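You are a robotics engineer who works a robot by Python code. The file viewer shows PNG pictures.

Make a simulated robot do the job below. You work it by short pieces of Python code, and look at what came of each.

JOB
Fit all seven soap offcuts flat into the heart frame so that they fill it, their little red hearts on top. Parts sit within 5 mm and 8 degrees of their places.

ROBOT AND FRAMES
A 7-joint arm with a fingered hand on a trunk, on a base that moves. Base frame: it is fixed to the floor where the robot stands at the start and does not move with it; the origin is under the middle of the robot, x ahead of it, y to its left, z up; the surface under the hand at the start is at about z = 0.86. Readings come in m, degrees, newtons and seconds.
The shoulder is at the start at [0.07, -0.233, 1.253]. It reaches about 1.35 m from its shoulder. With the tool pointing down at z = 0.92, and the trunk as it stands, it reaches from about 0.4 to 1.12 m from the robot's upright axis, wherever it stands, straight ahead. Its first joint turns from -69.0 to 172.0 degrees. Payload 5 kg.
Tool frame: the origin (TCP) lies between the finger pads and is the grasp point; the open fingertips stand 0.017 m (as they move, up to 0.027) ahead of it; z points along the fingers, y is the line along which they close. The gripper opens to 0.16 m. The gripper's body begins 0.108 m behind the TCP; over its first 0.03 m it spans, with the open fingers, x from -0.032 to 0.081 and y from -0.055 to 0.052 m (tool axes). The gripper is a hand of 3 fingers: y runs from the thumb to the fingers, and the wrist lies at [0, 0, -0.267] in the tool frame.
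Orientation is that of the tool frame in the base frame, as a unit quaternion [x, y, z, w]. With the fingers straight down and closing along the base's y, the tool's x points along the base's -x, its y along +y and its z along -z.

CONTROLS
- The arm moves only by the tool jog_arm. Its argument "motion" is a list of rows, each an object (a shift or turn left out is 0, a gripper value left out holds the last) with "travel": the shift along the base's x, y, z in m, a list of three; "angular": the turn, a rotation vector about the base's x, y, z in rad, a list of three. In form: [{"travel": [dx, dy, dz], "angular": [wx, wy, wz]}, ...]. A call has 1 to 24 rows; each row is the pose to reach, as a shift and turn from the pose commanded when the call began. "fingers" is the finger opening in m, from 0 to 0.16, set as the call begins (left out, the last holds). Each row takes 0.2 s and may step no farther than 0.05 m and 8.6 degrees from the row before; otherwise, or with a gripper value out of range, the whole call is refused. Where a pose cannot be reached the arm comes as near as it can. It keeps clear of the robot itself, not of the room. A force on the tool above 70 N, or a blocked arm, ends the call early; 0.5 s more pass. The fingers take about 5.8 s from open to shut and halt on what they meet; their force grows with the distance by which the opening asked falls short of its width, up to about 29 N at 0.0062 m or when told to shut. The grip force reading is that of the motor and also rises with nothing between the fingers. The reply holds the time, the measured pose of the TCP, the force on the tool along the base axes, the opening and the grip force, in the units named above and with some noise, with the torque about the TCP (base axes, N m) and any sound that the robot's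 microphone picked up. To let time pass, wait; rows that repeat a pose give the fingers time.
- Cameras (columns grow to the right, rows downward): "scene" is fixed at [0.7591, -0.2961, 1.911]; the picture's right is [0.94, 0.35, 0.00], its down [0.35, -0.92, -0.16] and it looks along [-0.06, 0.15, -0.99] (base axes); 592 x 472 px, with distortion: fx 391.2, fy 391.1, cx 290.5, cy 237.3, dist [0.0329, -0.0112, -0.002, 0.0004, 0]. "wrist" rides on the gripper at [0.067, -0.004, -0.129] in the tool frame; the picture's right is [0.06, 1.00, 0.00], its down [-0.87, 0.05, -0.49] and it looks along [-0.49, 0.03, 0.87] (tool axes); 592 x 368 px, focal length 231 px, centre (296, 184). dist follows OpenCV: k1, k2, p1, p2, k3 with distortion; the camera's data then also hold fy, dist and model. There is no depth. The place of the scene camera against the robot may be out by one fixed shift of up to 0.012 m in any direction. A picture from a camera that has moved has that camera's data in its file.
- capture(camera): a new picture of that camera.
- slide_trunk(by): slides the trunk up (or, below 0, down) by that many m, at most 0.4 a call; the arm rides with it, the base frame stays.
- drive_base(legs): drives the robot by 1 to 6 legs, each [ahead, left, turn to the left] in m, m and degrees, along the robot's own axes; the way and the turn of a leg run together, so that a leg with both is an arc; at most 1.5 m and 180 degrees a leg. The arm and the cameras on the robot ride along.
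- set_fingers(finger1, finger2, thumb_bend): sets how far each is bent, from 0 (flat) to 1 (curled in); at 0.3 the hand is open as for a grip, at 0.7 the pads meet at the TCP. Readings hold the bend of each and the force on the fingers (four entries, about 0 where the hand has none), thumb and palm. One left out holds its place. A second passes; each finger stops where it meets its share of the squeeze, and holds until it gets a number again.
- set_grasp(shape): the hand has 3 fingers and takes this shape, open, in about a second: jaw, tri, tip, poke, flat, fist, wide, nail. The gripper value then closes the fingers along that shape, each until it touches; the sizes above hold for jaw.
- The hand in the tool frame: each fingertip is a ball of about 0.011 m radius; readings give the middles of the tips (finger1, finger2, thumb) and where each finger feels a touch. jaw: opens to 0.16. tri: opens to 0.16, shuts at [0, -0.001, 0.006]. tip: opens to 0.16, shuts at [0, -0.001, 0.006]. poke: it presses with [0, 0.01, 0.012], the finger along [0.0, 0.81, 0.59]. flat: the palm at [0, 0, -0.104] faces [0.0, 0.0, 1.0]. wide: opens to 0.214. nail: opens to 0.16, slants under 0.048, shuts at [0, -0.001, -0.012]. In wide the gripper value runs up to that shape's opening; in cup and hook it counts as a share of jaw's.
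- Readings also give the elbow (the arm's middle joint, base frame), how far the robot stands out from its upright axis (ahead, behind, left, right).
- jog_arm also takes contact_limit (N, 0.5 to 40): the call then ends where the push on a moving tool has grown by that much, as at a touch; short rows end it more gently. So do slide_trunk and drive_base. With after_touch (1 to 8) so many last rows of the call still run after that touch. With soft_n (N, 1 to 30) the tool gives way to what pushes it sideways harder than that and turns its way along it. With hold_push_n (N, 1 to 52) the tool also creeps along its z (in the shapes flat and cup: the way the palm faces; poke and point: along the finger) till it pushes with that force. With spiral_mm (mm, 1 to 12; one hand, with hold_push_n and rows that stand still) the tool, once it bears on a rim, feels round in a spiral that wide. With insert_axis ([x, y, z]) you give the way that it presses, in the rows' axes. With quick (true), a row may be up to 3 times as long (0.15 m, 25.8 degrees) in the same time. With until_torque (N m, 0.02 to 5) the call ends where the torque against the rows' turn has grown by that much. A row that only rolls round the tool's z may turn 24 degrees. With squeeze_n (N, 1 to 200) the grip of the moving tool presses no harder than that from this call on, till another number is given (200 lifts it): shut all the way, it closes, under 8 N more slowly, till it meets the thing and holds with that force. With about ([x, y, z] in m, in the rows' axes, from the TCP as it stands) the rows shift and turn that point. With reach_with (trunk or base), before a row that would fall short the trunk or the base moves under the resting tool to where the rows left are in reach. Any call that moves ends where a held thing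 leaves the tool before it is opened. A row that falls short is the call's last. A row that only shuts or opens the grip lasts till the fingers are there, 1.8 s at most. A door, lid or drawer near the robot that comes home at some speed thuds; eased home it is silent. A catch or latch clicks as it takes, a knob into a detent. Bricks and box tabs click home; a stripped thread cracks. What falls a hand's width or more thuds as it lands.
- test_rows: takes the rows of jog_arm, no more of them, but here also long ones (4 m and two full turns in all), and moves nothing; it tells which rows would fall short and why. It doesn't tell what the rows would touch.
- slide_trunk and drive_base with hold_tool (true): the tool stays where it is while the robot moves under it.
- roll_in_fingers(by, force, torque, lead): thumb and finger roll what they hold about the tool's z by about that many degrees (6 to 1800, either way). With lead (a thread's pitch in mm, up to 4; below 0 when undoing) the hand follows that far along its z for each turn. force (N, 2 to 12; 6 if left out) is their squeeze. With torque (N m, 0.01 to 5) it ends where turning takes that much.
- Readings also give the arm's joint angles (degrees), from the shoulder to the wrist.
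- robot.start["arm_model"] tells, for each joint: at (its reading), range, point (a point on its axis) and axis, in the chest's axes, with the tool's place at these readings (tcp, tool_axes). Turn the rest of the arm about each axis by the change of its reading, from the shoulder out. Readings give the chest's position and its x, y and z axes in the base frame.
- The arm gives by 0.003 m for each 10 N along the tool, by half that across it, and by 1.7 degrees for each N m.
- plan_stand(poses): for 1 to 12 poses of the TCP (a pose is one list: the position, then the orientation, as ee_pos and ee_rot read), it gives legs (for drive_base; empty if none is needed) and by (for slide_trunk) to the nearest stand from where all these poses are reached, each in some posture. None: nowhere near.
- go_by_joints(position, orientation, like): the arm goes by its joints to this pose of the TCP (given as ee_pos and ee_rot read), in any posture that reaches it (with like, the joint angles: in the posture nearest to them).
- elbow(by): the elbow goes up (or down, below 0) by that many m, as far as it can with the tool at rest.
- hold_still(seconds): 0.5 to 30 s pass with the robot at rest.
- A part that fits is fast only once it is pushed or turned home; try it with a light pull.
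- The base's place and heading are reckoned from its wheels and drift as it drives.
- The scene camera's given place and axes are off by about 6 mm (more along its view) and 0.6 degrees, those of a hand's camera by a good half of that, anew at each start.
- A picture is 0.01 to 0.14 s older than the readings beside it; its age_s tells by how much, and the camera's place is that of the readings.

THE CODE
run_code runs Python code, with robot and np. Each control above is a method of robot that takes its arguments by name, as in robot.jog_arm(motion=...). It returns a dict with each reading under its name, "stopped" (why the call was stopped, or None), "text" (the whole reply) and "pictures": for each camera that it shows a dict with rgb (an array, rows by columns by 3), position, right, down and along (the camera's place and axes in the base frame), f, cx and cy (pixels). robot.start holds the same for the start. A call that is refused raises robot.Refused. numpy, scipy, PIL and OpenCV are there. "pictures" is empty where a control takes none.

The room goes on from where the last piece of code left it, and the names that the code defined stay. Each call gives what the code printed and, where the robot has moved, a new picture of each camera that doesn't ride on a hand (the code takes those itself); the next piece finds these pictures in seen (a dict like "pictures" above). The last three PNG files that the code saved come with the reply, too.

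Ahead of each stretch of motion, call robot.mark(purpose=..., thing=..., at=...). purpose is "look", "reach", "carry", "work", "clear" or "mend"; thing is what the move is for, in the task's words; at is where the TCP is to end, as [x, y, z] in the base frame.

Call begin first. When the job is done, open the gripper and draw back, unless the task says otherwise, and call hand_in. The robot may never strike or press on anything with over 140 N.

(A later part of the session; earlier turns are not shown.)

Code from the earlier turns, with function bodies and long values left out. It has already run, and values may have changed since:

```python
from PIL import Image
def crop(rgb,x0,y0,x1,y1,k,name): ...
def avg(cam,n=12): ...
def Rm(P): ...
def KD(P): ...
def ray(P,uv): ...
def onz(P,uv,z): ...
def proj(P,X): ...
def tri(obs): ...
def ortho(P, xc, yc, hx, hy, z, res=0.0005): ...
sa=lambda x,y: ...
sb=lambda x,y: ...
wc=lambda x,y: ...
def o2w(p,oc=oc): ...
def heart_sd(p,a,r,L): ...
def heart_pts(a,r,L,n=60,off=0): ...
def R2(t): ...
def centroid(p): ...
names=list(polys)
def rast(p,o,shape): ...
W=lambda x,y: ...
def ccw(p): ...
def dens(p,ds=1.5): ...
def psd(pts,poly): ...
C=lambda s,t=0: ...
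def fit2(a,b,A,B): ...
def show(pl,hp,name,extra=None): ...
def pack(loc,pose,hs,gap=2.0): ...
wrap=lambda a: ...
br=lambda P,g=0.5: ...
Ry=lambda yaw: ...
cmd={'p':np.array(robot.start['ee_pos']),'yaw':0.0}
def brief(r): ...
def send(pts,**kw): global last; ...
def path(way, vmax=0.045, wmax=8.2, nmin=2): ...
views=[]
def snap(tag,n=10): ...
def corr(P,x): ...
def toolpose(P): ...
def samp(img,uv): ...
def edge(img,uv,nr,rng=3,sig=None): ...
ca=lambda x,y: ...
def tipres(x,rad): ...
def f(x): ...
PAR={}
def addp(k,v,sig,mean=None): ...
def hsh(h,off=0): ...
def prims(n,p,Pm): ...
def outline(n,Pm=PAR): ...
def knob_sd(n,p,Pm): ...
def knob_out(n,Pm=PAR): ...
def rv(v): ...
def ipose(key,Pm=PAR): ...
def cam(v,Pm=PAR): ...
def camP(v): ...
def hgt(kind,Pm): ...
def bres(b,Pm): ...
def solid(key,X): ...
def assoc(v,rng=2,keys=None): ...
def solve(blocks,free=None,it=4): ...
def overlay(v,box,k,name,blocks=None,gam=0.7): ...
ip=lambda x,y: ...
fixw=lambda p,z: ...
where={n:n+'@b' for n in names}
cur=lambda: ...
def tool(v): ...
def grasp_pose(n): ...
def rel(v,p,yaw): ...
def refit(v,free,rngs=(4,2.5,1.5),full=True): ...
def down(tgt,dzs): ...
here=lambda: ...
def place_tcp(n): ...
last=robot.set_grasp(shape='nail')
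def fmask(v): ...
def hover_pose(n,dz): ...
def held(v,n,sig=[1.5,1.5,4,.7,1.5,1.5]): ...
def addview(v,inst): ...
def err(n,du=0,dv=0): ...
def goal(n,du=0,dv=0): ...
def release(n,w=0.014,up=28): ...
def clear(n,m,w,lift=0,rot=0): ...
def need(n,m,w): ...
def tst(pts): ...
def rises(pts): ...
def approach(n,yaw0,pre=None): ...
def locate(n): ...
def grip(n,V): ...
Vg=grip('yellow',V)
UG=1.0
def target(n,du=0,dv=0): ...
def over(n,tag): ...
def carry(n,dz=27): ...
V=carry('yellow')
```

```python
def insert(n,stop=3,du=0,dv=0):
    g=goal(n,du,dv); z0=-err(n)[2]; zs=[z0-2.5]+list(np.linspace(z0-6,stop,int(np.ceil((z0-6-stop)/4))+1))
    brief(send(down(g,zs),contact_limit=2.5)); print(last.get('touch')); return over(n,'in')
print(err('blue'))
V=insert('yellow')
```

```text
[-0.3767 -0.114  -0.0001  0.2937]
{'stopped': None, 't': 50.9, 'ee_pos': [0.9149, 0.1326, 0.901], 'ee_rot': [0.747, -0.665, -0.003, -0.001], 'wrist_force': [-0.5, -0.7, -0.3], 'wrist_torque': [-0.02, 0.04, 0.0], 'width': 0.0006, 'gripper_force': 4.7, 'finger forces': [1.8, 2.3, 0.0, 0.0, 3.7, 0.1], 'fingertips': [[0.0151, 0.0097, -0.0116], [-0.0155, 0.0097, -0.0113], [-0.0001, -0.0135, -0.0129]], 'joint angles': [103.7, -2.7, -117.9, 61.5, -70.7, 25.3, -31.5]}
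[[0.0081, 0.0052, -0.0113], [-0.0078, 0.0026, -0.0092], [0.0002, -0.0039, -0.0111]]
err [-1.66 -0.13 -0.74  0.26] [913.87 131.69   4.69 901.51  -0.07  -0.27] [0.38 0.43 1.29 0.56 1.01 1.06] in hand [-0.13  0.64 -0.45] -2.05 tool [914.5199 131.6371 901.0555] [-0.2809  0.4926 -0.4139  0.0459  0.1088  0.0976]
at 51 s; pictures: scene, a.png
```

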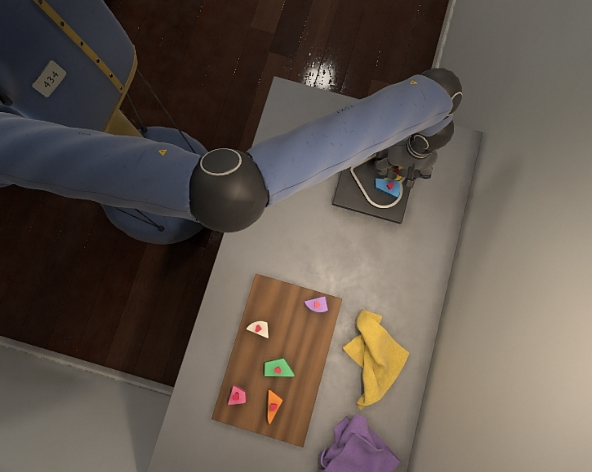

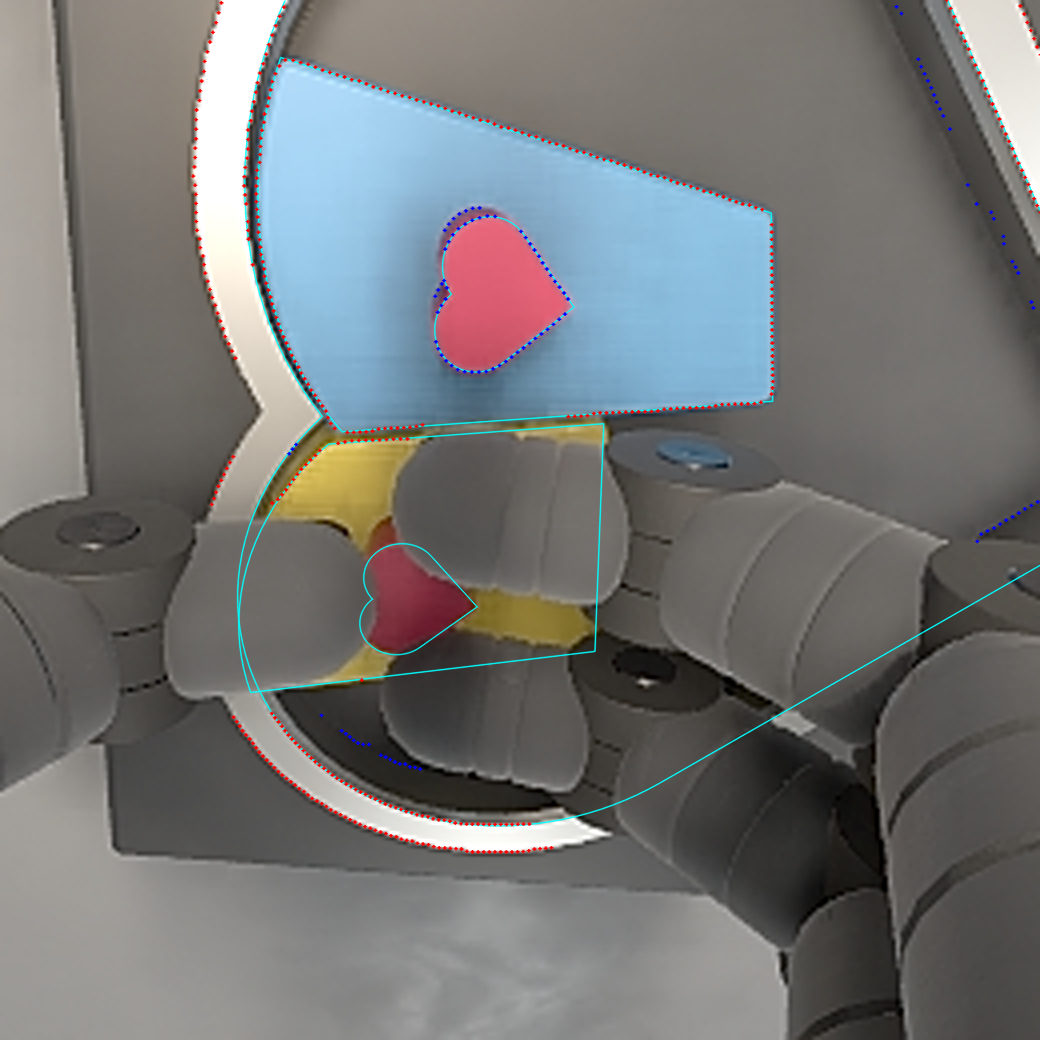

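```python
INH={}
def held(v,n,sig=None):
    where[n]=n+'@h'+v['tag']; addview(v,cur()); p,R,y=tool(v)
    if n in INH: k,dy,tl=INH[n]; sig=[.5,.5,1,.4,.7,.7]
    else: k,dy,tl=np.array([0.2,UG,-1.2]),0,[0,0]; sig=[.8,.8,3,.5,1.5,1.5]
    k=p+R@k; addp(where[n],[k[0],k[1],wrap(y-90+dy),k[2],*tl],sig)
_over=over
def over(n,tag):
    V=_over(n,tag); p,R,y=tool(V); q=PAR[where[n]]; INH[n]=((q[[0,1,3]]-p)@R,wrap(q[2]+90-y),q[4:].copy()); return V
def check(n):
    V=snap(n+'_placed'); p,y=target(n); where[n]=n+'@p'; addp(where[n],np.r_[p[:2],y,p[2],0,0],[3,3,5,1,.3,.3]); addview(V,cur()); refit(V,[where[n]],rngs=(4,3,2))
    for m in names:
        if '@p' in where[m]: print(m,'err',err(m).round(2))
    overlay(V,(200,30,460,290),4,'a.png'); return V
def release(n,w=0.012,up=22):
    robot.mark(purpose='clear',thing=n+' soap offcut',at=[float(x) for x in cmd['p']+[0,0,up/1000]])
    brief(send([here()],fingers=w)); print(last.get('touch'))
    brief(send(down(here(),[2,7,15,up]))); return check(n)
brief(send([here()+[-0.0011,-0.0001,-0.0008,0.2]]))
V=release('yellow')
```

```text
{'stopped': None, 't': 51.5, 'ee_pos': [0.9131, 0.1317, 0.9008], 'ee_rot': [0.748, -0.664, -0.002, -0.001], 'wrist_force': [0.2, -0.4, 0.4], 'wrist_torque': [0.02, -0.04, -0.02], 'width': 0.0006, 'gripper_force': 5.0, 'finger forces': [1.8, 2.3, 0.1, 0.0, 3.7, 0.1], 'fingertips': [[0.0151, 0.0097, -0.0116], [-0.0155, 0.0097, -0.0113], [-0.0001, -0.0135, -0.0129]], 'joint angles': [103.7, -2.4, -117.8, 62.0, -70.6, 25.0, -31.3]}
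{'stopped': None, 't': 52.6, 'ee_pos': [0.9132, 0.1319, 0.9011], 'ee_rot': [0.748, -0.664, -0.002, -0.001], 'wrist_force': [-0.1, -0.9, -0.6], 'wrist_torque': [-0.01, 0.01, -0.01], 'width': 0.0106, 'gripper_force': 0.0, 'finger forces': [0.1, 0.0, 0.0, 0.0, 0.0, 0.1], 'fingertips': [[0.0151, 0.0165, -0.0112], [-0.0143, 0.0175, -0.0109], [-0.0001, -0.0179, -0.0126]], 'joint angles': [103.7, -2.5, -117.8, 62.0, -70.6, 25.0, -31.3]}
None
{'stopped': None, 't': 53.7, 'ee_pos': [0.9126, 0.1327, 0.9225], 'ee_rot': [0.747, -0.665, -0.002, -0.001], 'wrist_force': [0.2, 0.8, -0.4], 'wrist_torque': [-0.01, 0.0, 0.01], 'width': 0.0106, 'gripper_force': 0.1, 'finger forces': [0.0, 0.0, 0.0, 0.1, 0.0, 0.0], 'fingertips': [[0.0151, 0.0165, -0.0112], [-0.0143, 0.0175, -0.0109], [-0.0001, -0.0179, -0.0126]], 'joint angles': [105.0, -2.3, -117.2, 62.2, -71.7, 25.9, -31.5]}
yellow err [-0.05  0.12  0.15  0.77]
blue err [-0.42 -0.03 -0.    0.4 ]
at 54 s; pictures: scene, a.png
```

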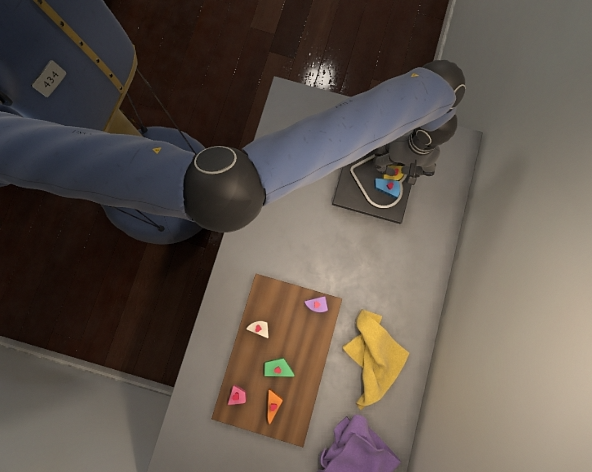

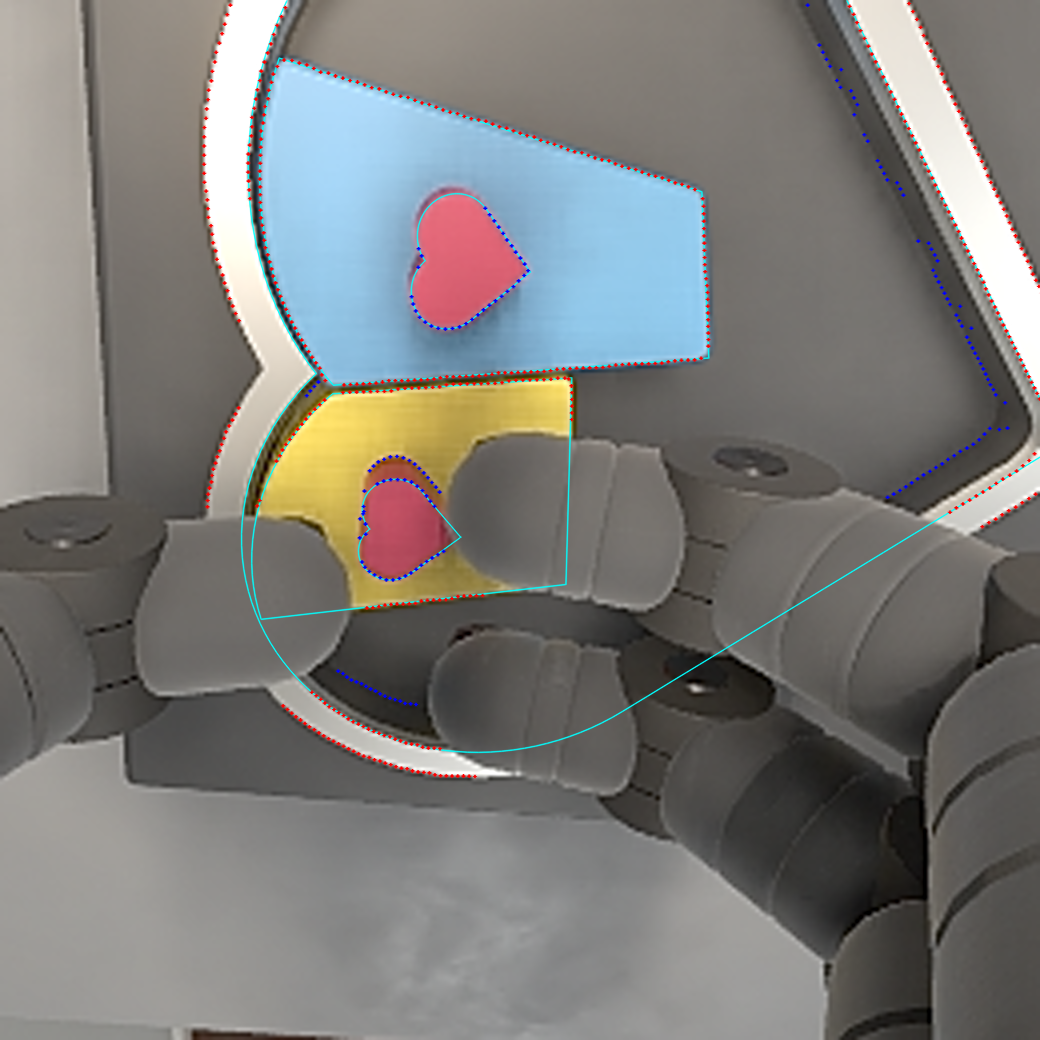

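```python
def approach(n,yaw0):
    gp,gy=grasp_pose(n); gy=yaw0+wrap(gy-yaw0)
    robot.mark(purpose='reach',thing=n+' soap offcut',at=[float(x) for x in gp/1000])
    cmd['p']=tool(views[-1])[0]/1000
    h=here(); g=np.r_[gp/1000+[0,0,.017],gy]; d=(gy-h[3])*.25
    pts=path([h+[0,0,.06,d],g+[0,0,.08,-d],g],vmax=0.045,wmax=8.5); kw={}
    if len(pts)>24: pts=path([h+[0,0,.06,d],g+[0,0,.08,-d],g],vmax=0.045,wmax=abs(4*d)/21.5); kw=dict(quick=True)
    print(len(pts),rises(pts[:3]),rises(pts[-3:]))
    brief(send(pts,fingers=0.017,**kw)); return locate(n)
V=approach('purple',-69)
```

```text
22 [[1, 927], [6, 935], [18, 943]] [[406, 919], [411, 909], [412, 904]]
{'stopped': None, 't': 58.6, 'ee_pos': [0.835, -0.2717, 0.9038], 'ee_rot': [0.564, 0.826, -0.001, 0.001], 'wrist_force': [-0.4, -1.2, 0.4], 'wrist_torque': [-0.02, 0.01, 0.04], 'width': 0.0154, 'gripper_force': 0.0, 'finger forces': [0.0, 0.1, 0.0, 0.1, 0.1, 0.0], 'fingertips': [[0.015, 0.0188, -0.0111], [-0.0145, 0.0189, -0.0119], [0.0003, -0.0207, -0.0129]], 'joint angles': [107.0, 37.2, -116.0, 92.3, -74.2, 12.3, 122.5]}
grasp [ 836.1546 -273.6926  886.5782] -68.82069181841592 tool [ 836.2661 -272.8974  903.6607] -68.7701905281165 [ 9.6879 54.4648  0.1814] [ 0.2931  0.574   0.1411 -0.0433 -0.077   0.0156]
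at 59 s; pictures: scene, a.png
```

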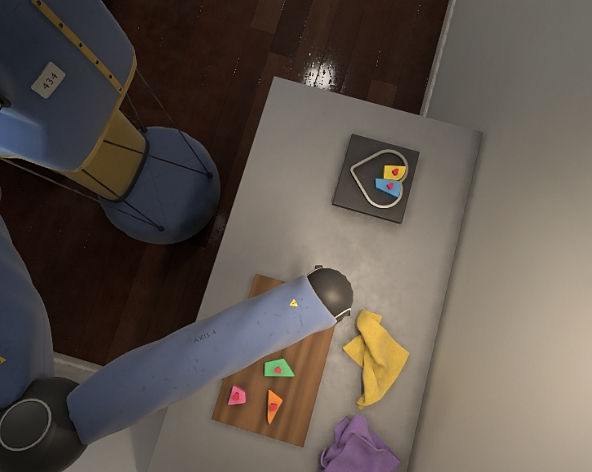

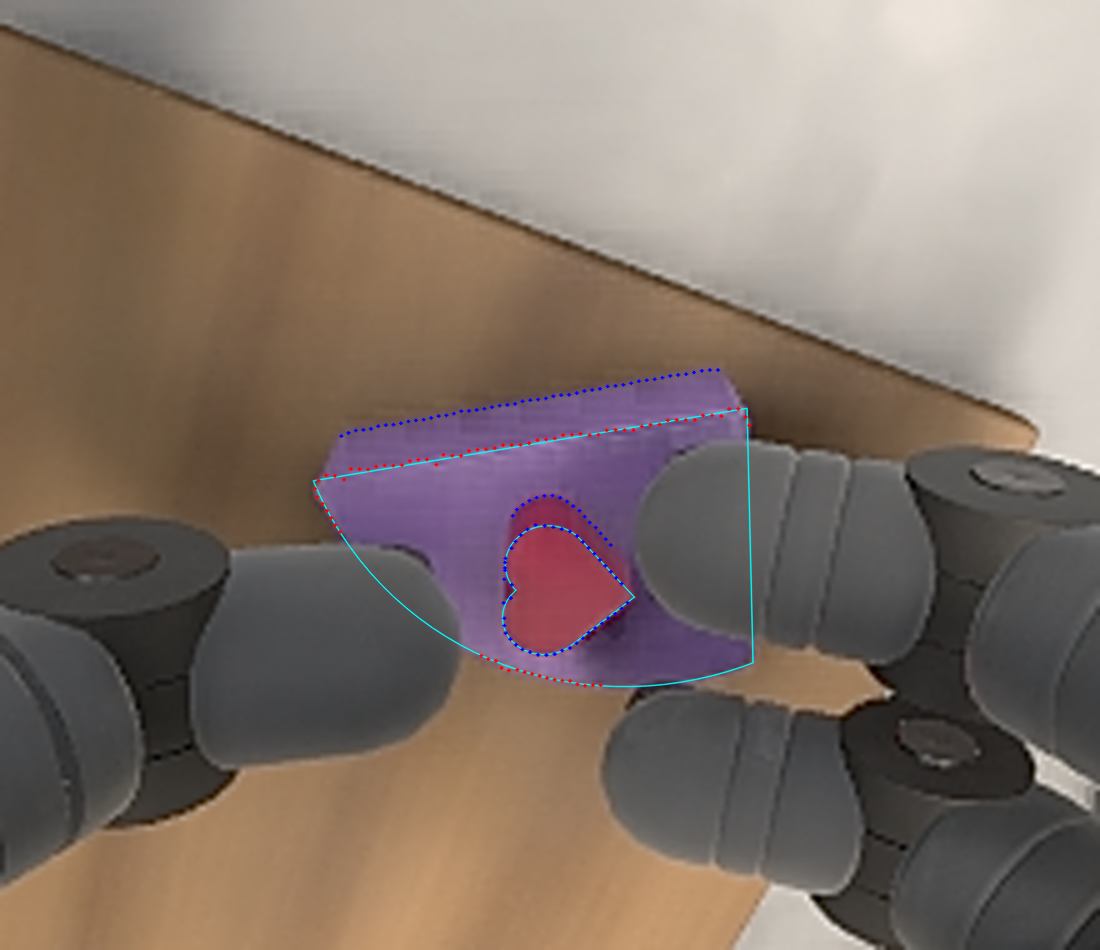

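```python
Vg=grip('purple',V)
```

```text
{'stopped': None, 't': 59.8, 'ee_pos': [0.8363, -0.2731, 0.8874], 'ee_rot': [0.564, 0.826, 0.0, 0.0], 'wrist_force': [0.2, 0.6, 2.5], 'wrist_torque': [0.04, -0.01, -0.02], 'width': 0.0157, 'gripper_force': 0.0, 'finger forces': [0.5, 0.6, 0.1, 0.0, 1.5, 0.0], 'fingertips': [[0.015, 0.0188, -0.0111], [-0.0145, 0.0189, -0.0119], [0.0003, -0.0207, -0.0129]], 'joint angles': [106.1, 37.2, -116.7, 92.0, -72.8, 11.9, 122.3]}
{'stopped': None, 't': 61.6, 'ee_pos': [0.8363, -0.2741, 0.8866], 'ee_rot': [0.564, 0.826, 0.0, 0.0], 'wrist_force': [-0.5, 0.4, 4.4], 'wrist_torque': [0.03, -0.05, 0.03], 'width': 0.0035, 'gripper_force': 5.4, 'finger forces': [3.2, 2.5, 0.1, 0.0, 2.8, 0.0], 'fingertips': [[0.0152, 0.0117, -0.0115], [-0.0144, 0.0106, -0.0116], [-0.0004, -0.0139, -0.0136]], 'joint angles': [106.0, 37.2, -116.7, 92.1, -72.7, 11.7, 122.3]}
[[0.0119, 0.0091, -0.005], [-0.0119, 0.0081, -0.0057], [0.0, -0.0047, -0.0115]]
[ 837.087  -273.3313 -158.8207] [ 837.0962 -272.8923 -158.1936  888.0017   -0.3367   -0.0991] in hand [ 0.7166  1.5889 -2.3129] 0.4083566720679812
at 62 s; pictures: scene, a.png
```

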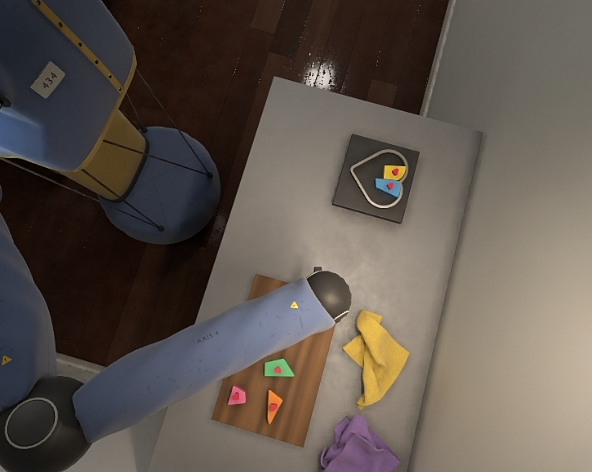

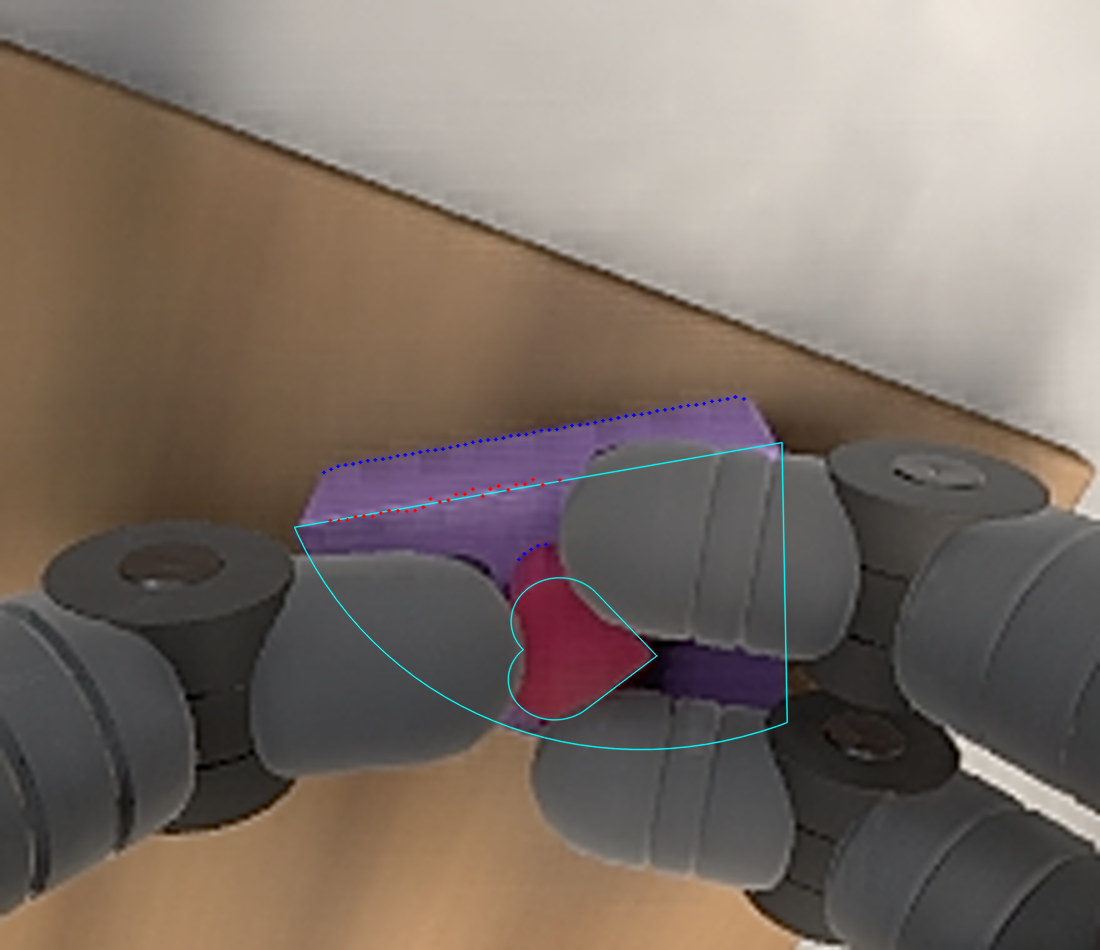

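```python
V=carry('purple')
```

```text
{'stopped': None, 't': 63.2, 'ee_pos': [0.8357, -0.2689, 0.9278], 'ee_rot': [0.427, 0.904, 0.0, 0.002], 'wrist_force': [0.4, -0.1, 0.7], 'wrist_torque': [-0.01, -0.02, -0.02], 'width': 0.0031, 'gripper_force': 5.3, 'finger forces': [1.3, 1.2, 0.0, 0.0, 2.6, 0.0], 'fingertips': [[0.0152, 0.0117, -0.0115], [-0.0144, 0.0106, -0.0116], [-0.0004, -0.0139, -0.0136]], 'joint angles': [109.9, 36.6, -117.7, 92.9, -73.8, 14.4, 105.2]}
20 [[12, 936], [35, 945], [61, 952]] [[396, 964], [419, 955], [436, 940], [441, 926]]
{'stopped': None, 't': 67.7, 'ee_pos': [0.9006, 0.1667, 0.9263], 'ee_rot': [0.736, -0.677, -0.001, -0.003], 'wrist_force': [0.8, -0.2, -1.1], 'wrist_torque': [0.02, -0.01, 0.01], 'width': 0.0026, 'gripper_force': 4.8, 'finger forces': [1.5, 1.4, 0.0, 0.0, 2.6, 0.0], 'fingertips': [[0.0152, 0.0117, -0.0115], [-0.0144, 0.0106, -0.0116], [0.0001, -0.0144, -0.0134]], 'joint angles': [109.9, -6.9, -126.8, 64.4, -61.3, 33.8, -21.1]}
[[0.0078, 0.0044, -0.01], [-0.0083, 0.0046, -0.0105], [-0.0002, -0.0041, -0.0111]]
err [  0.27   0.15 -25.84   0.13] [899.63 166.15   4.81 926.65  -1.44  -0.78] [0.4  0.37 0.54 0.46 0.48 1.14] in hand [-0.48  1.87 -1.13] 0.03 tool [901.531  165.8365 925.5147] [ 0.3866 -1.8646 -0.7094  0.0119  0.0416  0.0941]
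at 68 s; pictures: scene, a.png, b.png
```

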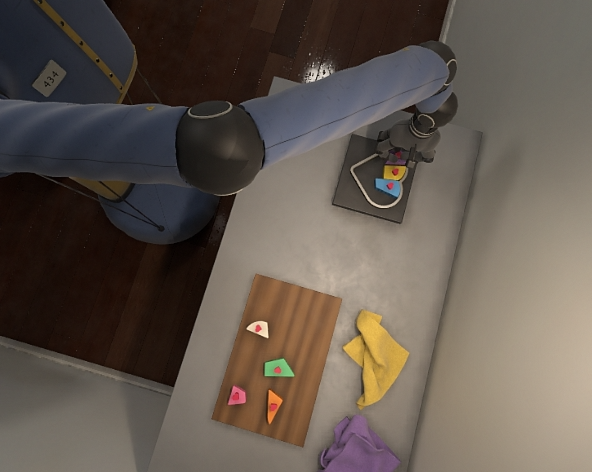

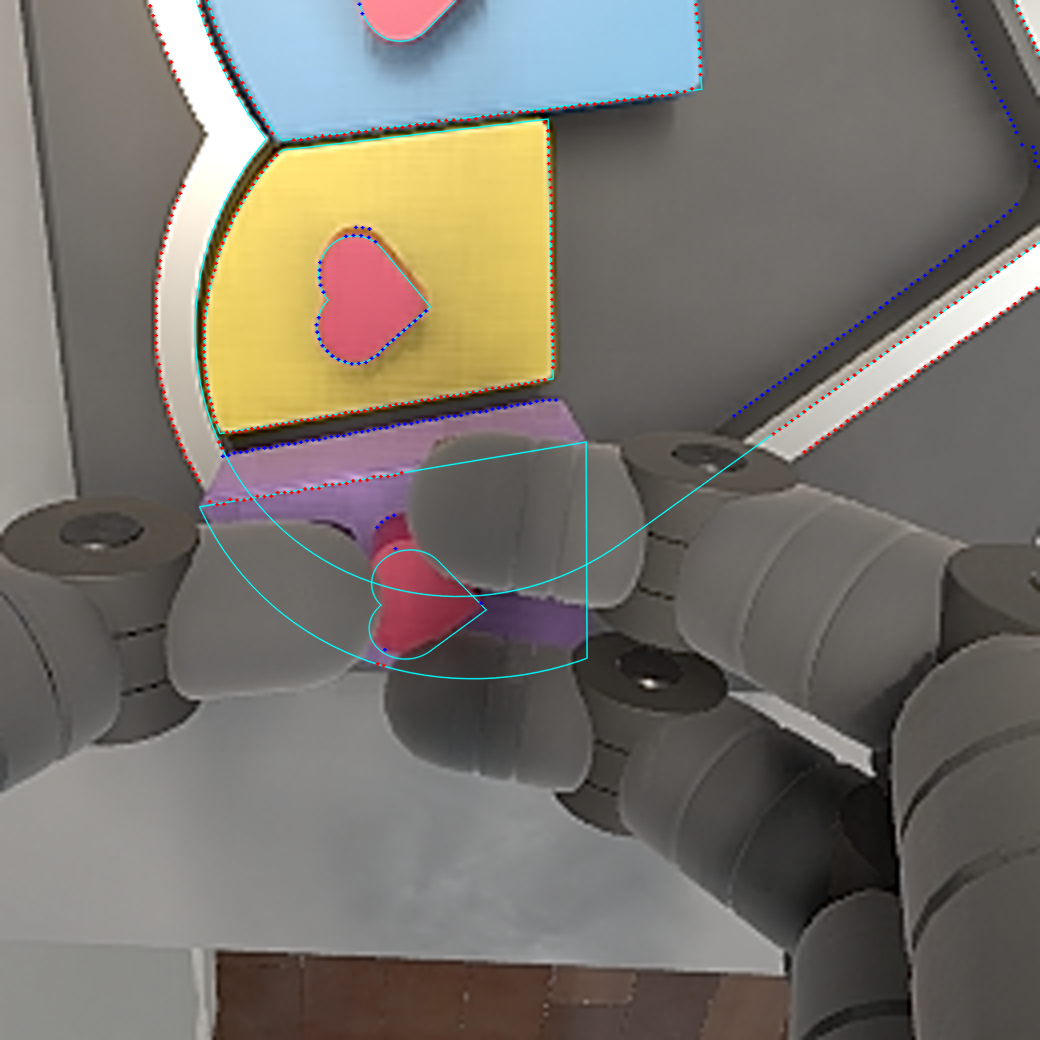

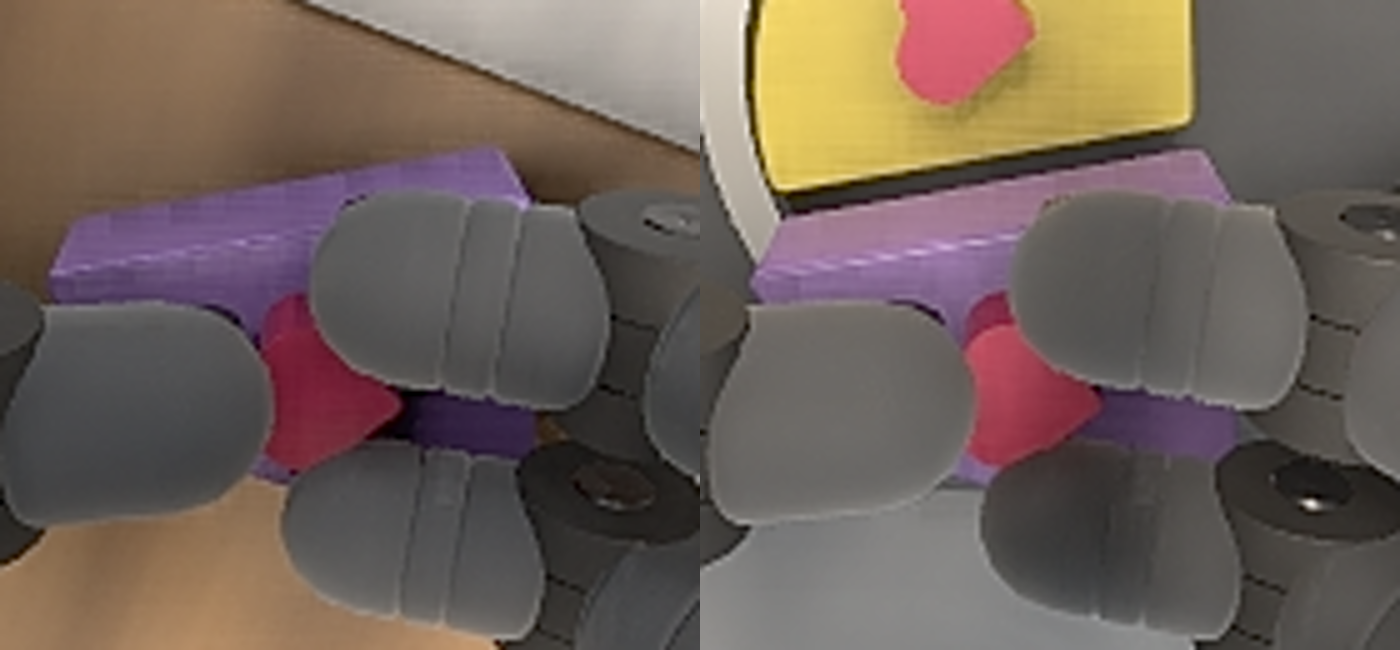

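```python
V=insert('purple',du=-0.7)
```

```text
{'stopped': None, 't': 69.5, 'ee_pos': [0.9025, 0.1672, 0.9026], 'ee_rot': [0.739, -0.674, -0.002, -0.003], 'wrist_force': [0.4, 0.5, -0.7], 'wrist_torque': [0.0, -0.01, -0.01], 'width': 0.0026, 'gripper_force': 5.2, 'finger forces': [1.6, 1.3, 0.0, 0.0, 2.6, 0.1], 'fingertips': [[0.0152, 0.0117, -0.0115], [-0.0144, 0.0106, -0.0116], [0.0001, -0.0144, -0.0134]], 'joint angles': [108.4, -6.9, -127.1, 64.2, -60.5, 32.6, -21.3]}
[[0.0077, 0.005, -0.0096], [-0.0076, 0.0054, -0.011], [0.0, -0.0044, -0.0112]]
err [-0.    0.85 -3.51  0.15] [899.8  165.34   4.81 904.39  -0.84  -0.37] [0.29 0.3  0.43 0.37 0.65 0.64] in hand [ 0.34  1.69 -1.37] -0.43 tool [901.4589 165.8474 903.0269] [-0.4872  0.0089  0.4967 -0.0711  0.0572  0.0112]
at 70 s; pictures: scene, a.png
```

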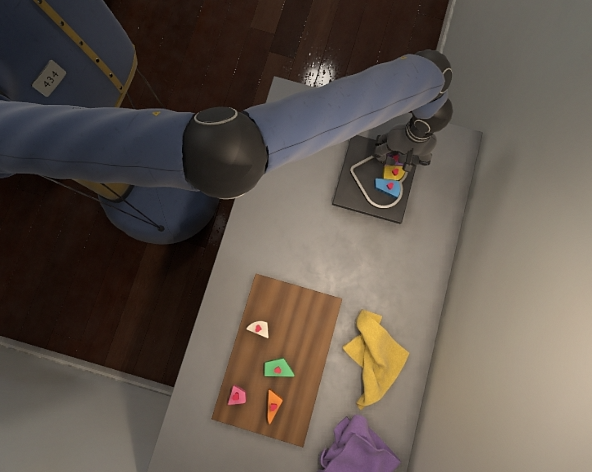

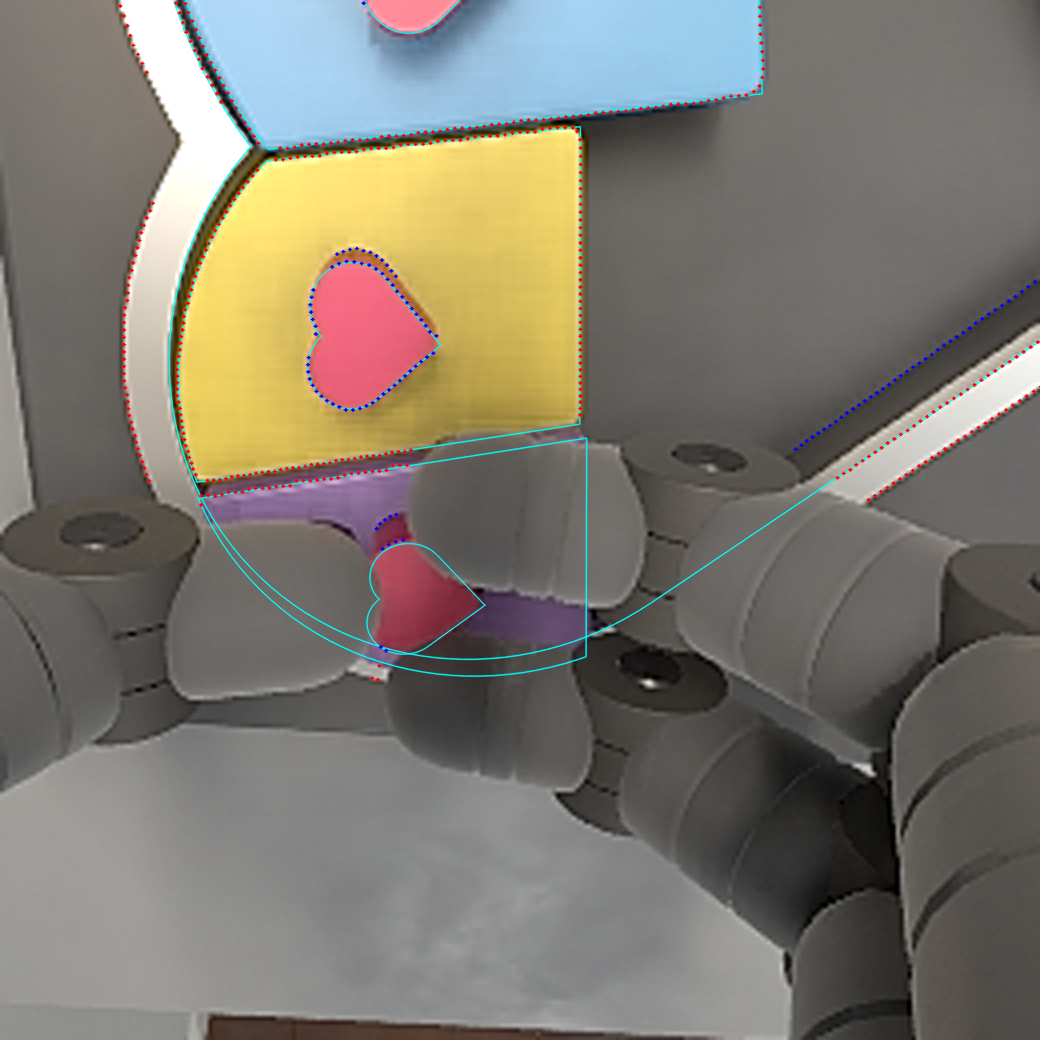

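```python
def settle(d):
    h=here(); d=np.array(d)*[.001,.001,.001,1]; brief(send([h+d*[1,1,.6,1],h+d]))
settle([0.2,0.5,-2.8,0.1])
V=release('purple')
```

```text
{'stopped': None, 't': 70.4, 'ee_pos': [0.9015, 0.1685, 0.9003], 'ee_rot': [0.739, -0.674, -0.002, -0.003], 'wrist_force': [0.7, 0.2, -0.3], 'wrist_torque': [0.02, 0.02, 0.02], 'width': 0.0026, 'gripper_force': 5.3, 'finger forces': [1.4, 1.3, 0.1, 0.0, 2.6, 0.1], 'fingertips': [[0.0152, 0.0117, -0.0115], [-0.0144, 0.0106, -0.0116], [0.0001, -0.0144, -0.0134]], 'joint angles': [108.1, -7.0, -127.2, 64.0, -60.4, 32.5, -21.3]}
{'stopped': None, 't': 71.3, 'ee_pos': [0.9006, 0.1681, 0.9013], 'ee_rot': [0.739, -0.674, -0.001, -0.004], 'wrist_force': [0.0, 0.4, -0.4], 'wrist_torque': [0.02, -0.01, 0.0], 'width': 0.01, 'gripper_force': 0.1, 'finger forces': [0.0, 0.0, 0.0, 0.1, 0.1, 0.1], 'fingertips': [[0.0157, 0.016, -0.0118], [-0.015, 0.0167, -0.0123], [-0.0002, -0.0174, -0.0131]], 'joint angles': [108.2, -7.0, -127.1, 64.1, -60.4, 32.5, -21.3]}
None
{'stopped': None, 't': 72.5, 'ee_pos': [0.9013, 0.1679, 0.9236], 'ee_rot': [0.739, -0.674, -0.001, -0.004], 'wrist_force': [-0.7, -0.3, -0.5], 'wrist_torque': [-0.01, -0.01, 0.02], 'width': 0.0102, 'gripper_force': 0.1, 'finger forces': [0.0, 0.0, 0.0, 0.0, 0.0, 0.0], 'fingertips': [[0.0157, 0.016, -0.0118], [-0.015, 0.0167, -0.0123], [-0.0002, -0.0174, -0.0131]], 'joint angles': [109.6, -6.8, -126.5, 64.5, -61.3, 33.4, -21.5]}
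yellow err [ 0.06  0.16 -0.27  0.43]
purple err [ 0.17 -0.26 -0.07 -0.09]
blue err [-0.28 -0.23 -0.    0.36]
at 72 s; pictures: scene, a.png
```

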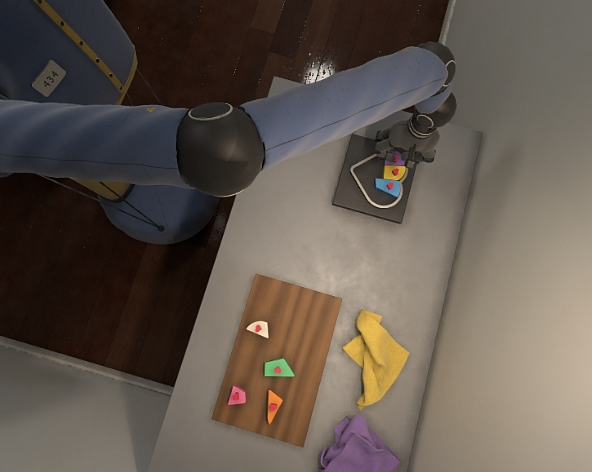

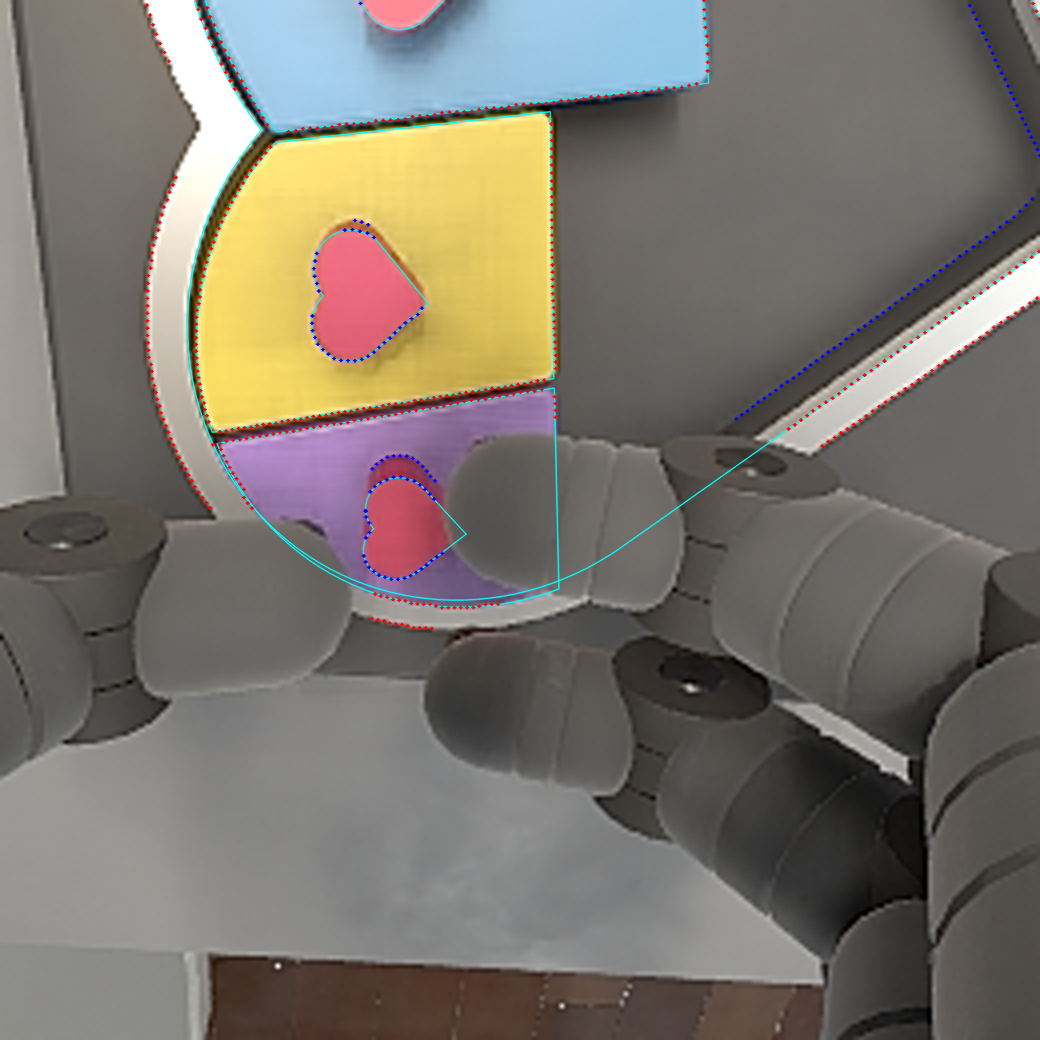

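```python
gp,gy=grasp_pose('white'); h=here(); g=np.r_[gp/1000,-81]; tst([h+(g-h)*s+[0,0,.05*np.sin(np.pi*s),0] for s in np.linspace(.1,1,10)])
V=approach('white',-81)
```

```text
every row is in reach
23 [[1, 926], [8, 934], [23, 941]] [[571, 919], [578, 909], [579, 904]]
{'stopped': None, 't': 77.6, 'ee_pos': [0.7198, -0.382, 0.9037], 'ee_rot': [0.649, 0.76, -0.001, -0.001], 'wrist_force': [0.8, 0.2, -0.5], 'wrist_torque': [-0.01, -0.02, 0.02], 'width': 0.0161, 'gripper_force': 0.0, 'finger forces': [0.0, 0.0, 0.0, 0.0, 0.0, 0.0], 'fingertips': [[0.0146, 0.0185, -0.0123], [-0.0146, 0.02, -0.012], [-0.0004, -0.02, -0.0134]], 'joint angles': [113.0, 52.7, -121.0, 108.6, -74.2, 8.7, 134.4]}
grasp [ 718.0345 -382.7061  886.9266] 278.85306023447174 tool [ 718.8781 -382.3836  903.5415] -81.00374974765623 [ 11.3748 -54.1631   0.0807] [-0.3813 -0.5967 -0.0511  0.0342 -0.0754 -0.0095]
at 78 s; pictures: scene, a.png
```

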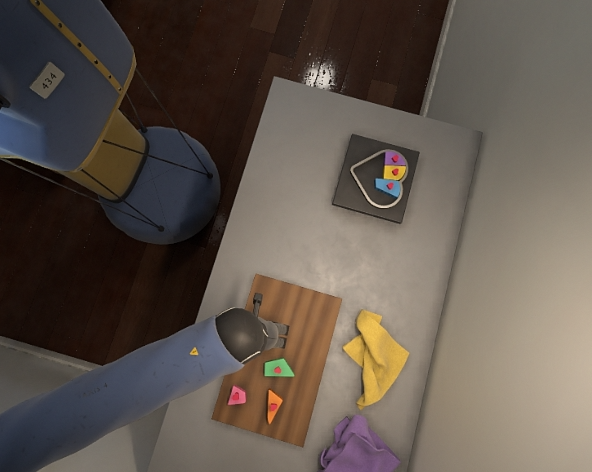

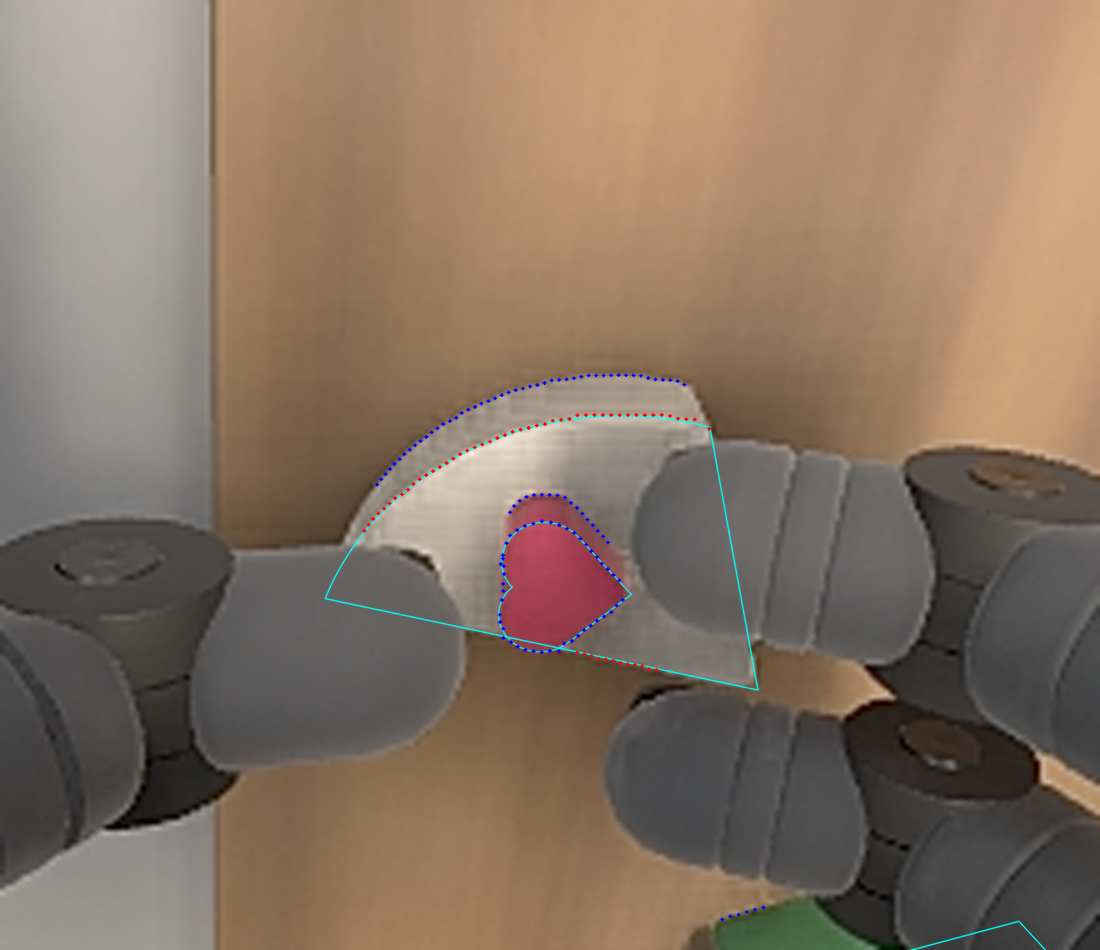

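```python
Vg=grip('white',V)
```

```text
{'stopped': None, 't': 78.8, 'ee_pos': [0.718, -0.3814, 0.886], 'ee_rot': [0.653, 0.757, 0.0, -0.001], 'wrist_force': [0.8, -0.3, 0.9], 'wrist_torque': [0.0, 0.01, 0.0], 'width': 0.0162, 'gripper_force': 0.0, 'finger forces': [0.2, 0.0, 0.0, 0.1, 0.2, 0.0], 'fingertips': [[0.0146, 0.0185, -0.0123], [-0.0146, 0.02, -0.012], [-0.0004, -0.02, -0.0134]], 'joint angles': [111.5, 52.8, -121.0, 108.4, -73.3, 7.6, 134.7]}
{'stopped': None, 't': 79.6, 'ee_pos': [0.7178, -0.3816, 0.8856], 'ee_rot': [0.653, 0.757, 0.001, 0.0], 'wrist_force': [-0.4, 0.8, 2.9], 'wrist_torque': [-0.01, 0.04, -0.02], 'width': 0.0162, 'gripper_force': 0.0, 'finger forces': [1.2, 0.7, 0.0, 0.0, 1.6, 0.1], 'fingertips': [[0.0146, 0.0185, -0.0123], [-0.0146, 0.02, -0.012], [-0.0004, -0.02, -0.0134]], 'joint angles': [111.4, 52.9, -121.0, 108.4, -73.3, 7.5, 134.6]}
{'stopped': None, 't': 81.1, 'ee_pos': [0.7172, -0.3824, 0.8849], 'ee_rot': [0.653, 0.757, 0.0, -0.001], 'wrist_force': [0.0, 0.3, 2.7], 'wrist_torque': [0.01, 0.01, -0.01], 'width': 0.0034, 'gripper_force': 5.4, 'finger forces': [2.2, 1.9, 0.0, 0.1, 3.7, 0.0], 'fingertips': [[0.0152, 0.0095, -0.0116], [-0.0144, 0.0101, -0.0122], [-0.0007, -0.0147, -0.014]], 'joint angles': [111.4, 52.9, -121.0, 108.4, -73.3, 7.5, 134.6]}
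[[0.0122, 0.0074, -0.0074], [-0.0111, 0.007, -0.0067], [-0.0011, -0.0067, -0.01]]
[ 719.0226 -382.5522  188.8531] [ 718.0301 -383.0629  188.5498  888.2364   -0.2104   -0.4757] in hand [ 0.2279  0.2567 -2.4426] -0.045742080547825026
at 81 s; pictures: scene, a.png
```

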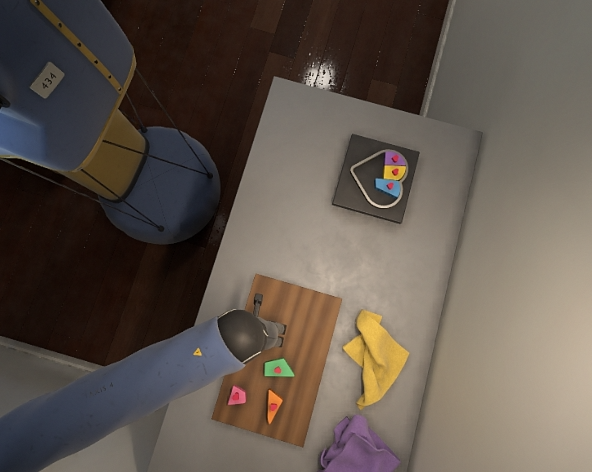

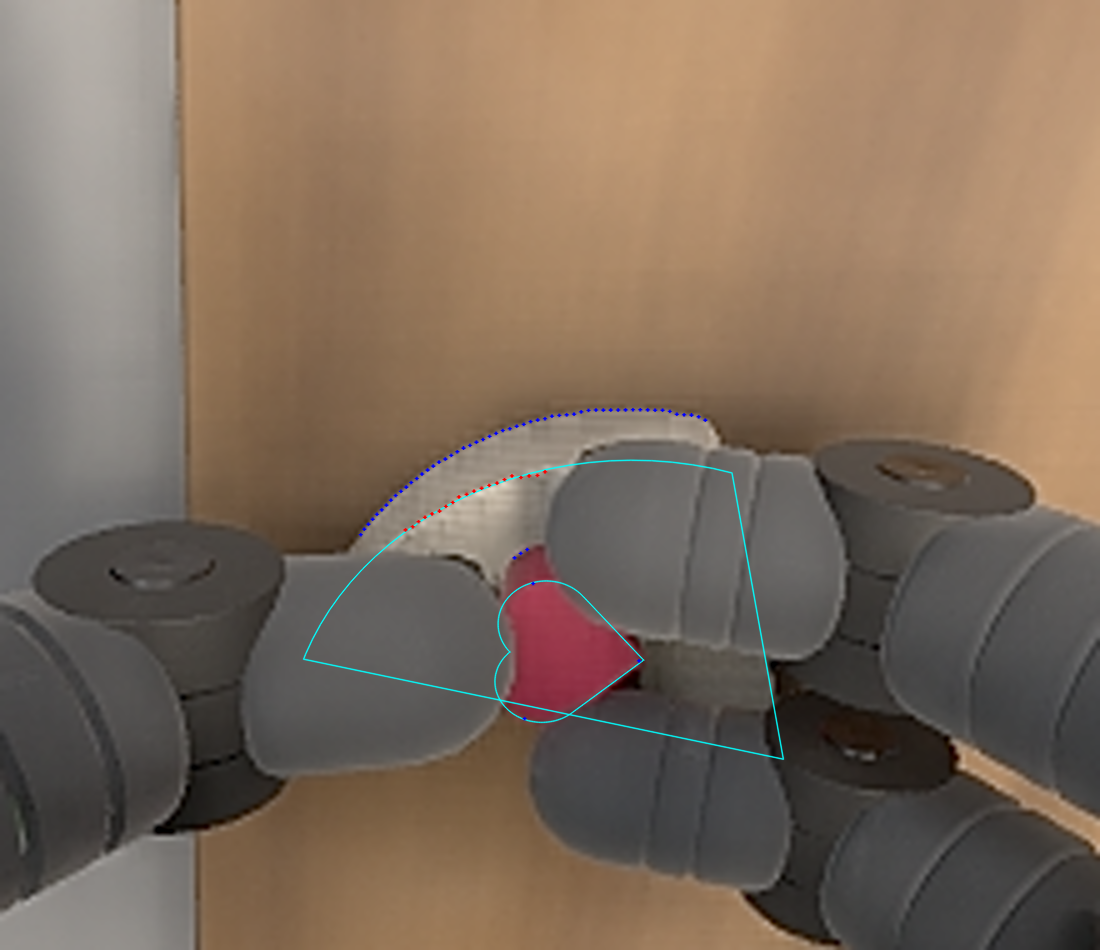

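```python
V=carry('white')
```

```text
{'stopped': None, 't': 82.7, 'ee_pos': [0.7175, -0.377, 0.9266], 'ee_rot': [0.526, 0.851, 0.0, 0.002], 'wrist_force': [0.6, 0.4, 0.0], 'wrist_torque': [0.0, 0.02, -0.01], 'width': 0.0014, 'gripper_force': 4.6, 'finger forces': [2.0, 2.0, 0.1, 0.1, 4.1, 0.0], 'fingertips': [[0.015, 0.0083, -0.012], [-0.0147, 0.009, -0.0121], [-0.0007, -0.0147, -0.014]], 'joint angles': [115.2, 52.5, -121.0, 109.3, -75.3, 10.1, 117.4]}
21 [[12, 936], [35, 945], [62, 952]] [[431, 963], [455, 955], [474, 941], [478, 927]]
{'stopped': None, 't': 87.4, 'ee_pos': [0.9126, 0.0594, 0.9267], 'ee_rot': [0.737, -0.676, -0.002, -0.001], 'wrist_force': [1.1, 0.2, -1.3], 'wrist_torque': [-0.02, 0.01, -0.03], 'width': 0.0014, 'gripper_force': 5.0, 'finger forces': [1.8, 2.7, 0.1, 0.1, 3.9, 0.1], 'fingertips': [[0.015, 0.0083, -0.012], [-0.0147, 0.009, -0.0121], [-0.0007, -0.0147, -0.014]], 'joint angles': [111.6, 2.2, -128.3, 71.8, -59.9, 31.5, -24.0]}
[[0.0078, 0.0042, -0.0104], [-0.0078, 0.0027, -0.009], [0.0002, -0.0051, -0.0106]]
err [ -0.51  -0.98 -26.81   2.63] [911.41  58.47   2.36 927.69   1.58   0.29] [0.63 0.42 1.66 0.49 0.73 0.98] in hand [ 0.16  0.23 -1.49] -2.49 tool [911.6192  58.6575 926.1994] [ 0.3369 -0.4408  0.0776  0.0635 -0.0695  0.0406]
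at 87 s; pictures: scene, a.png, b.png
```

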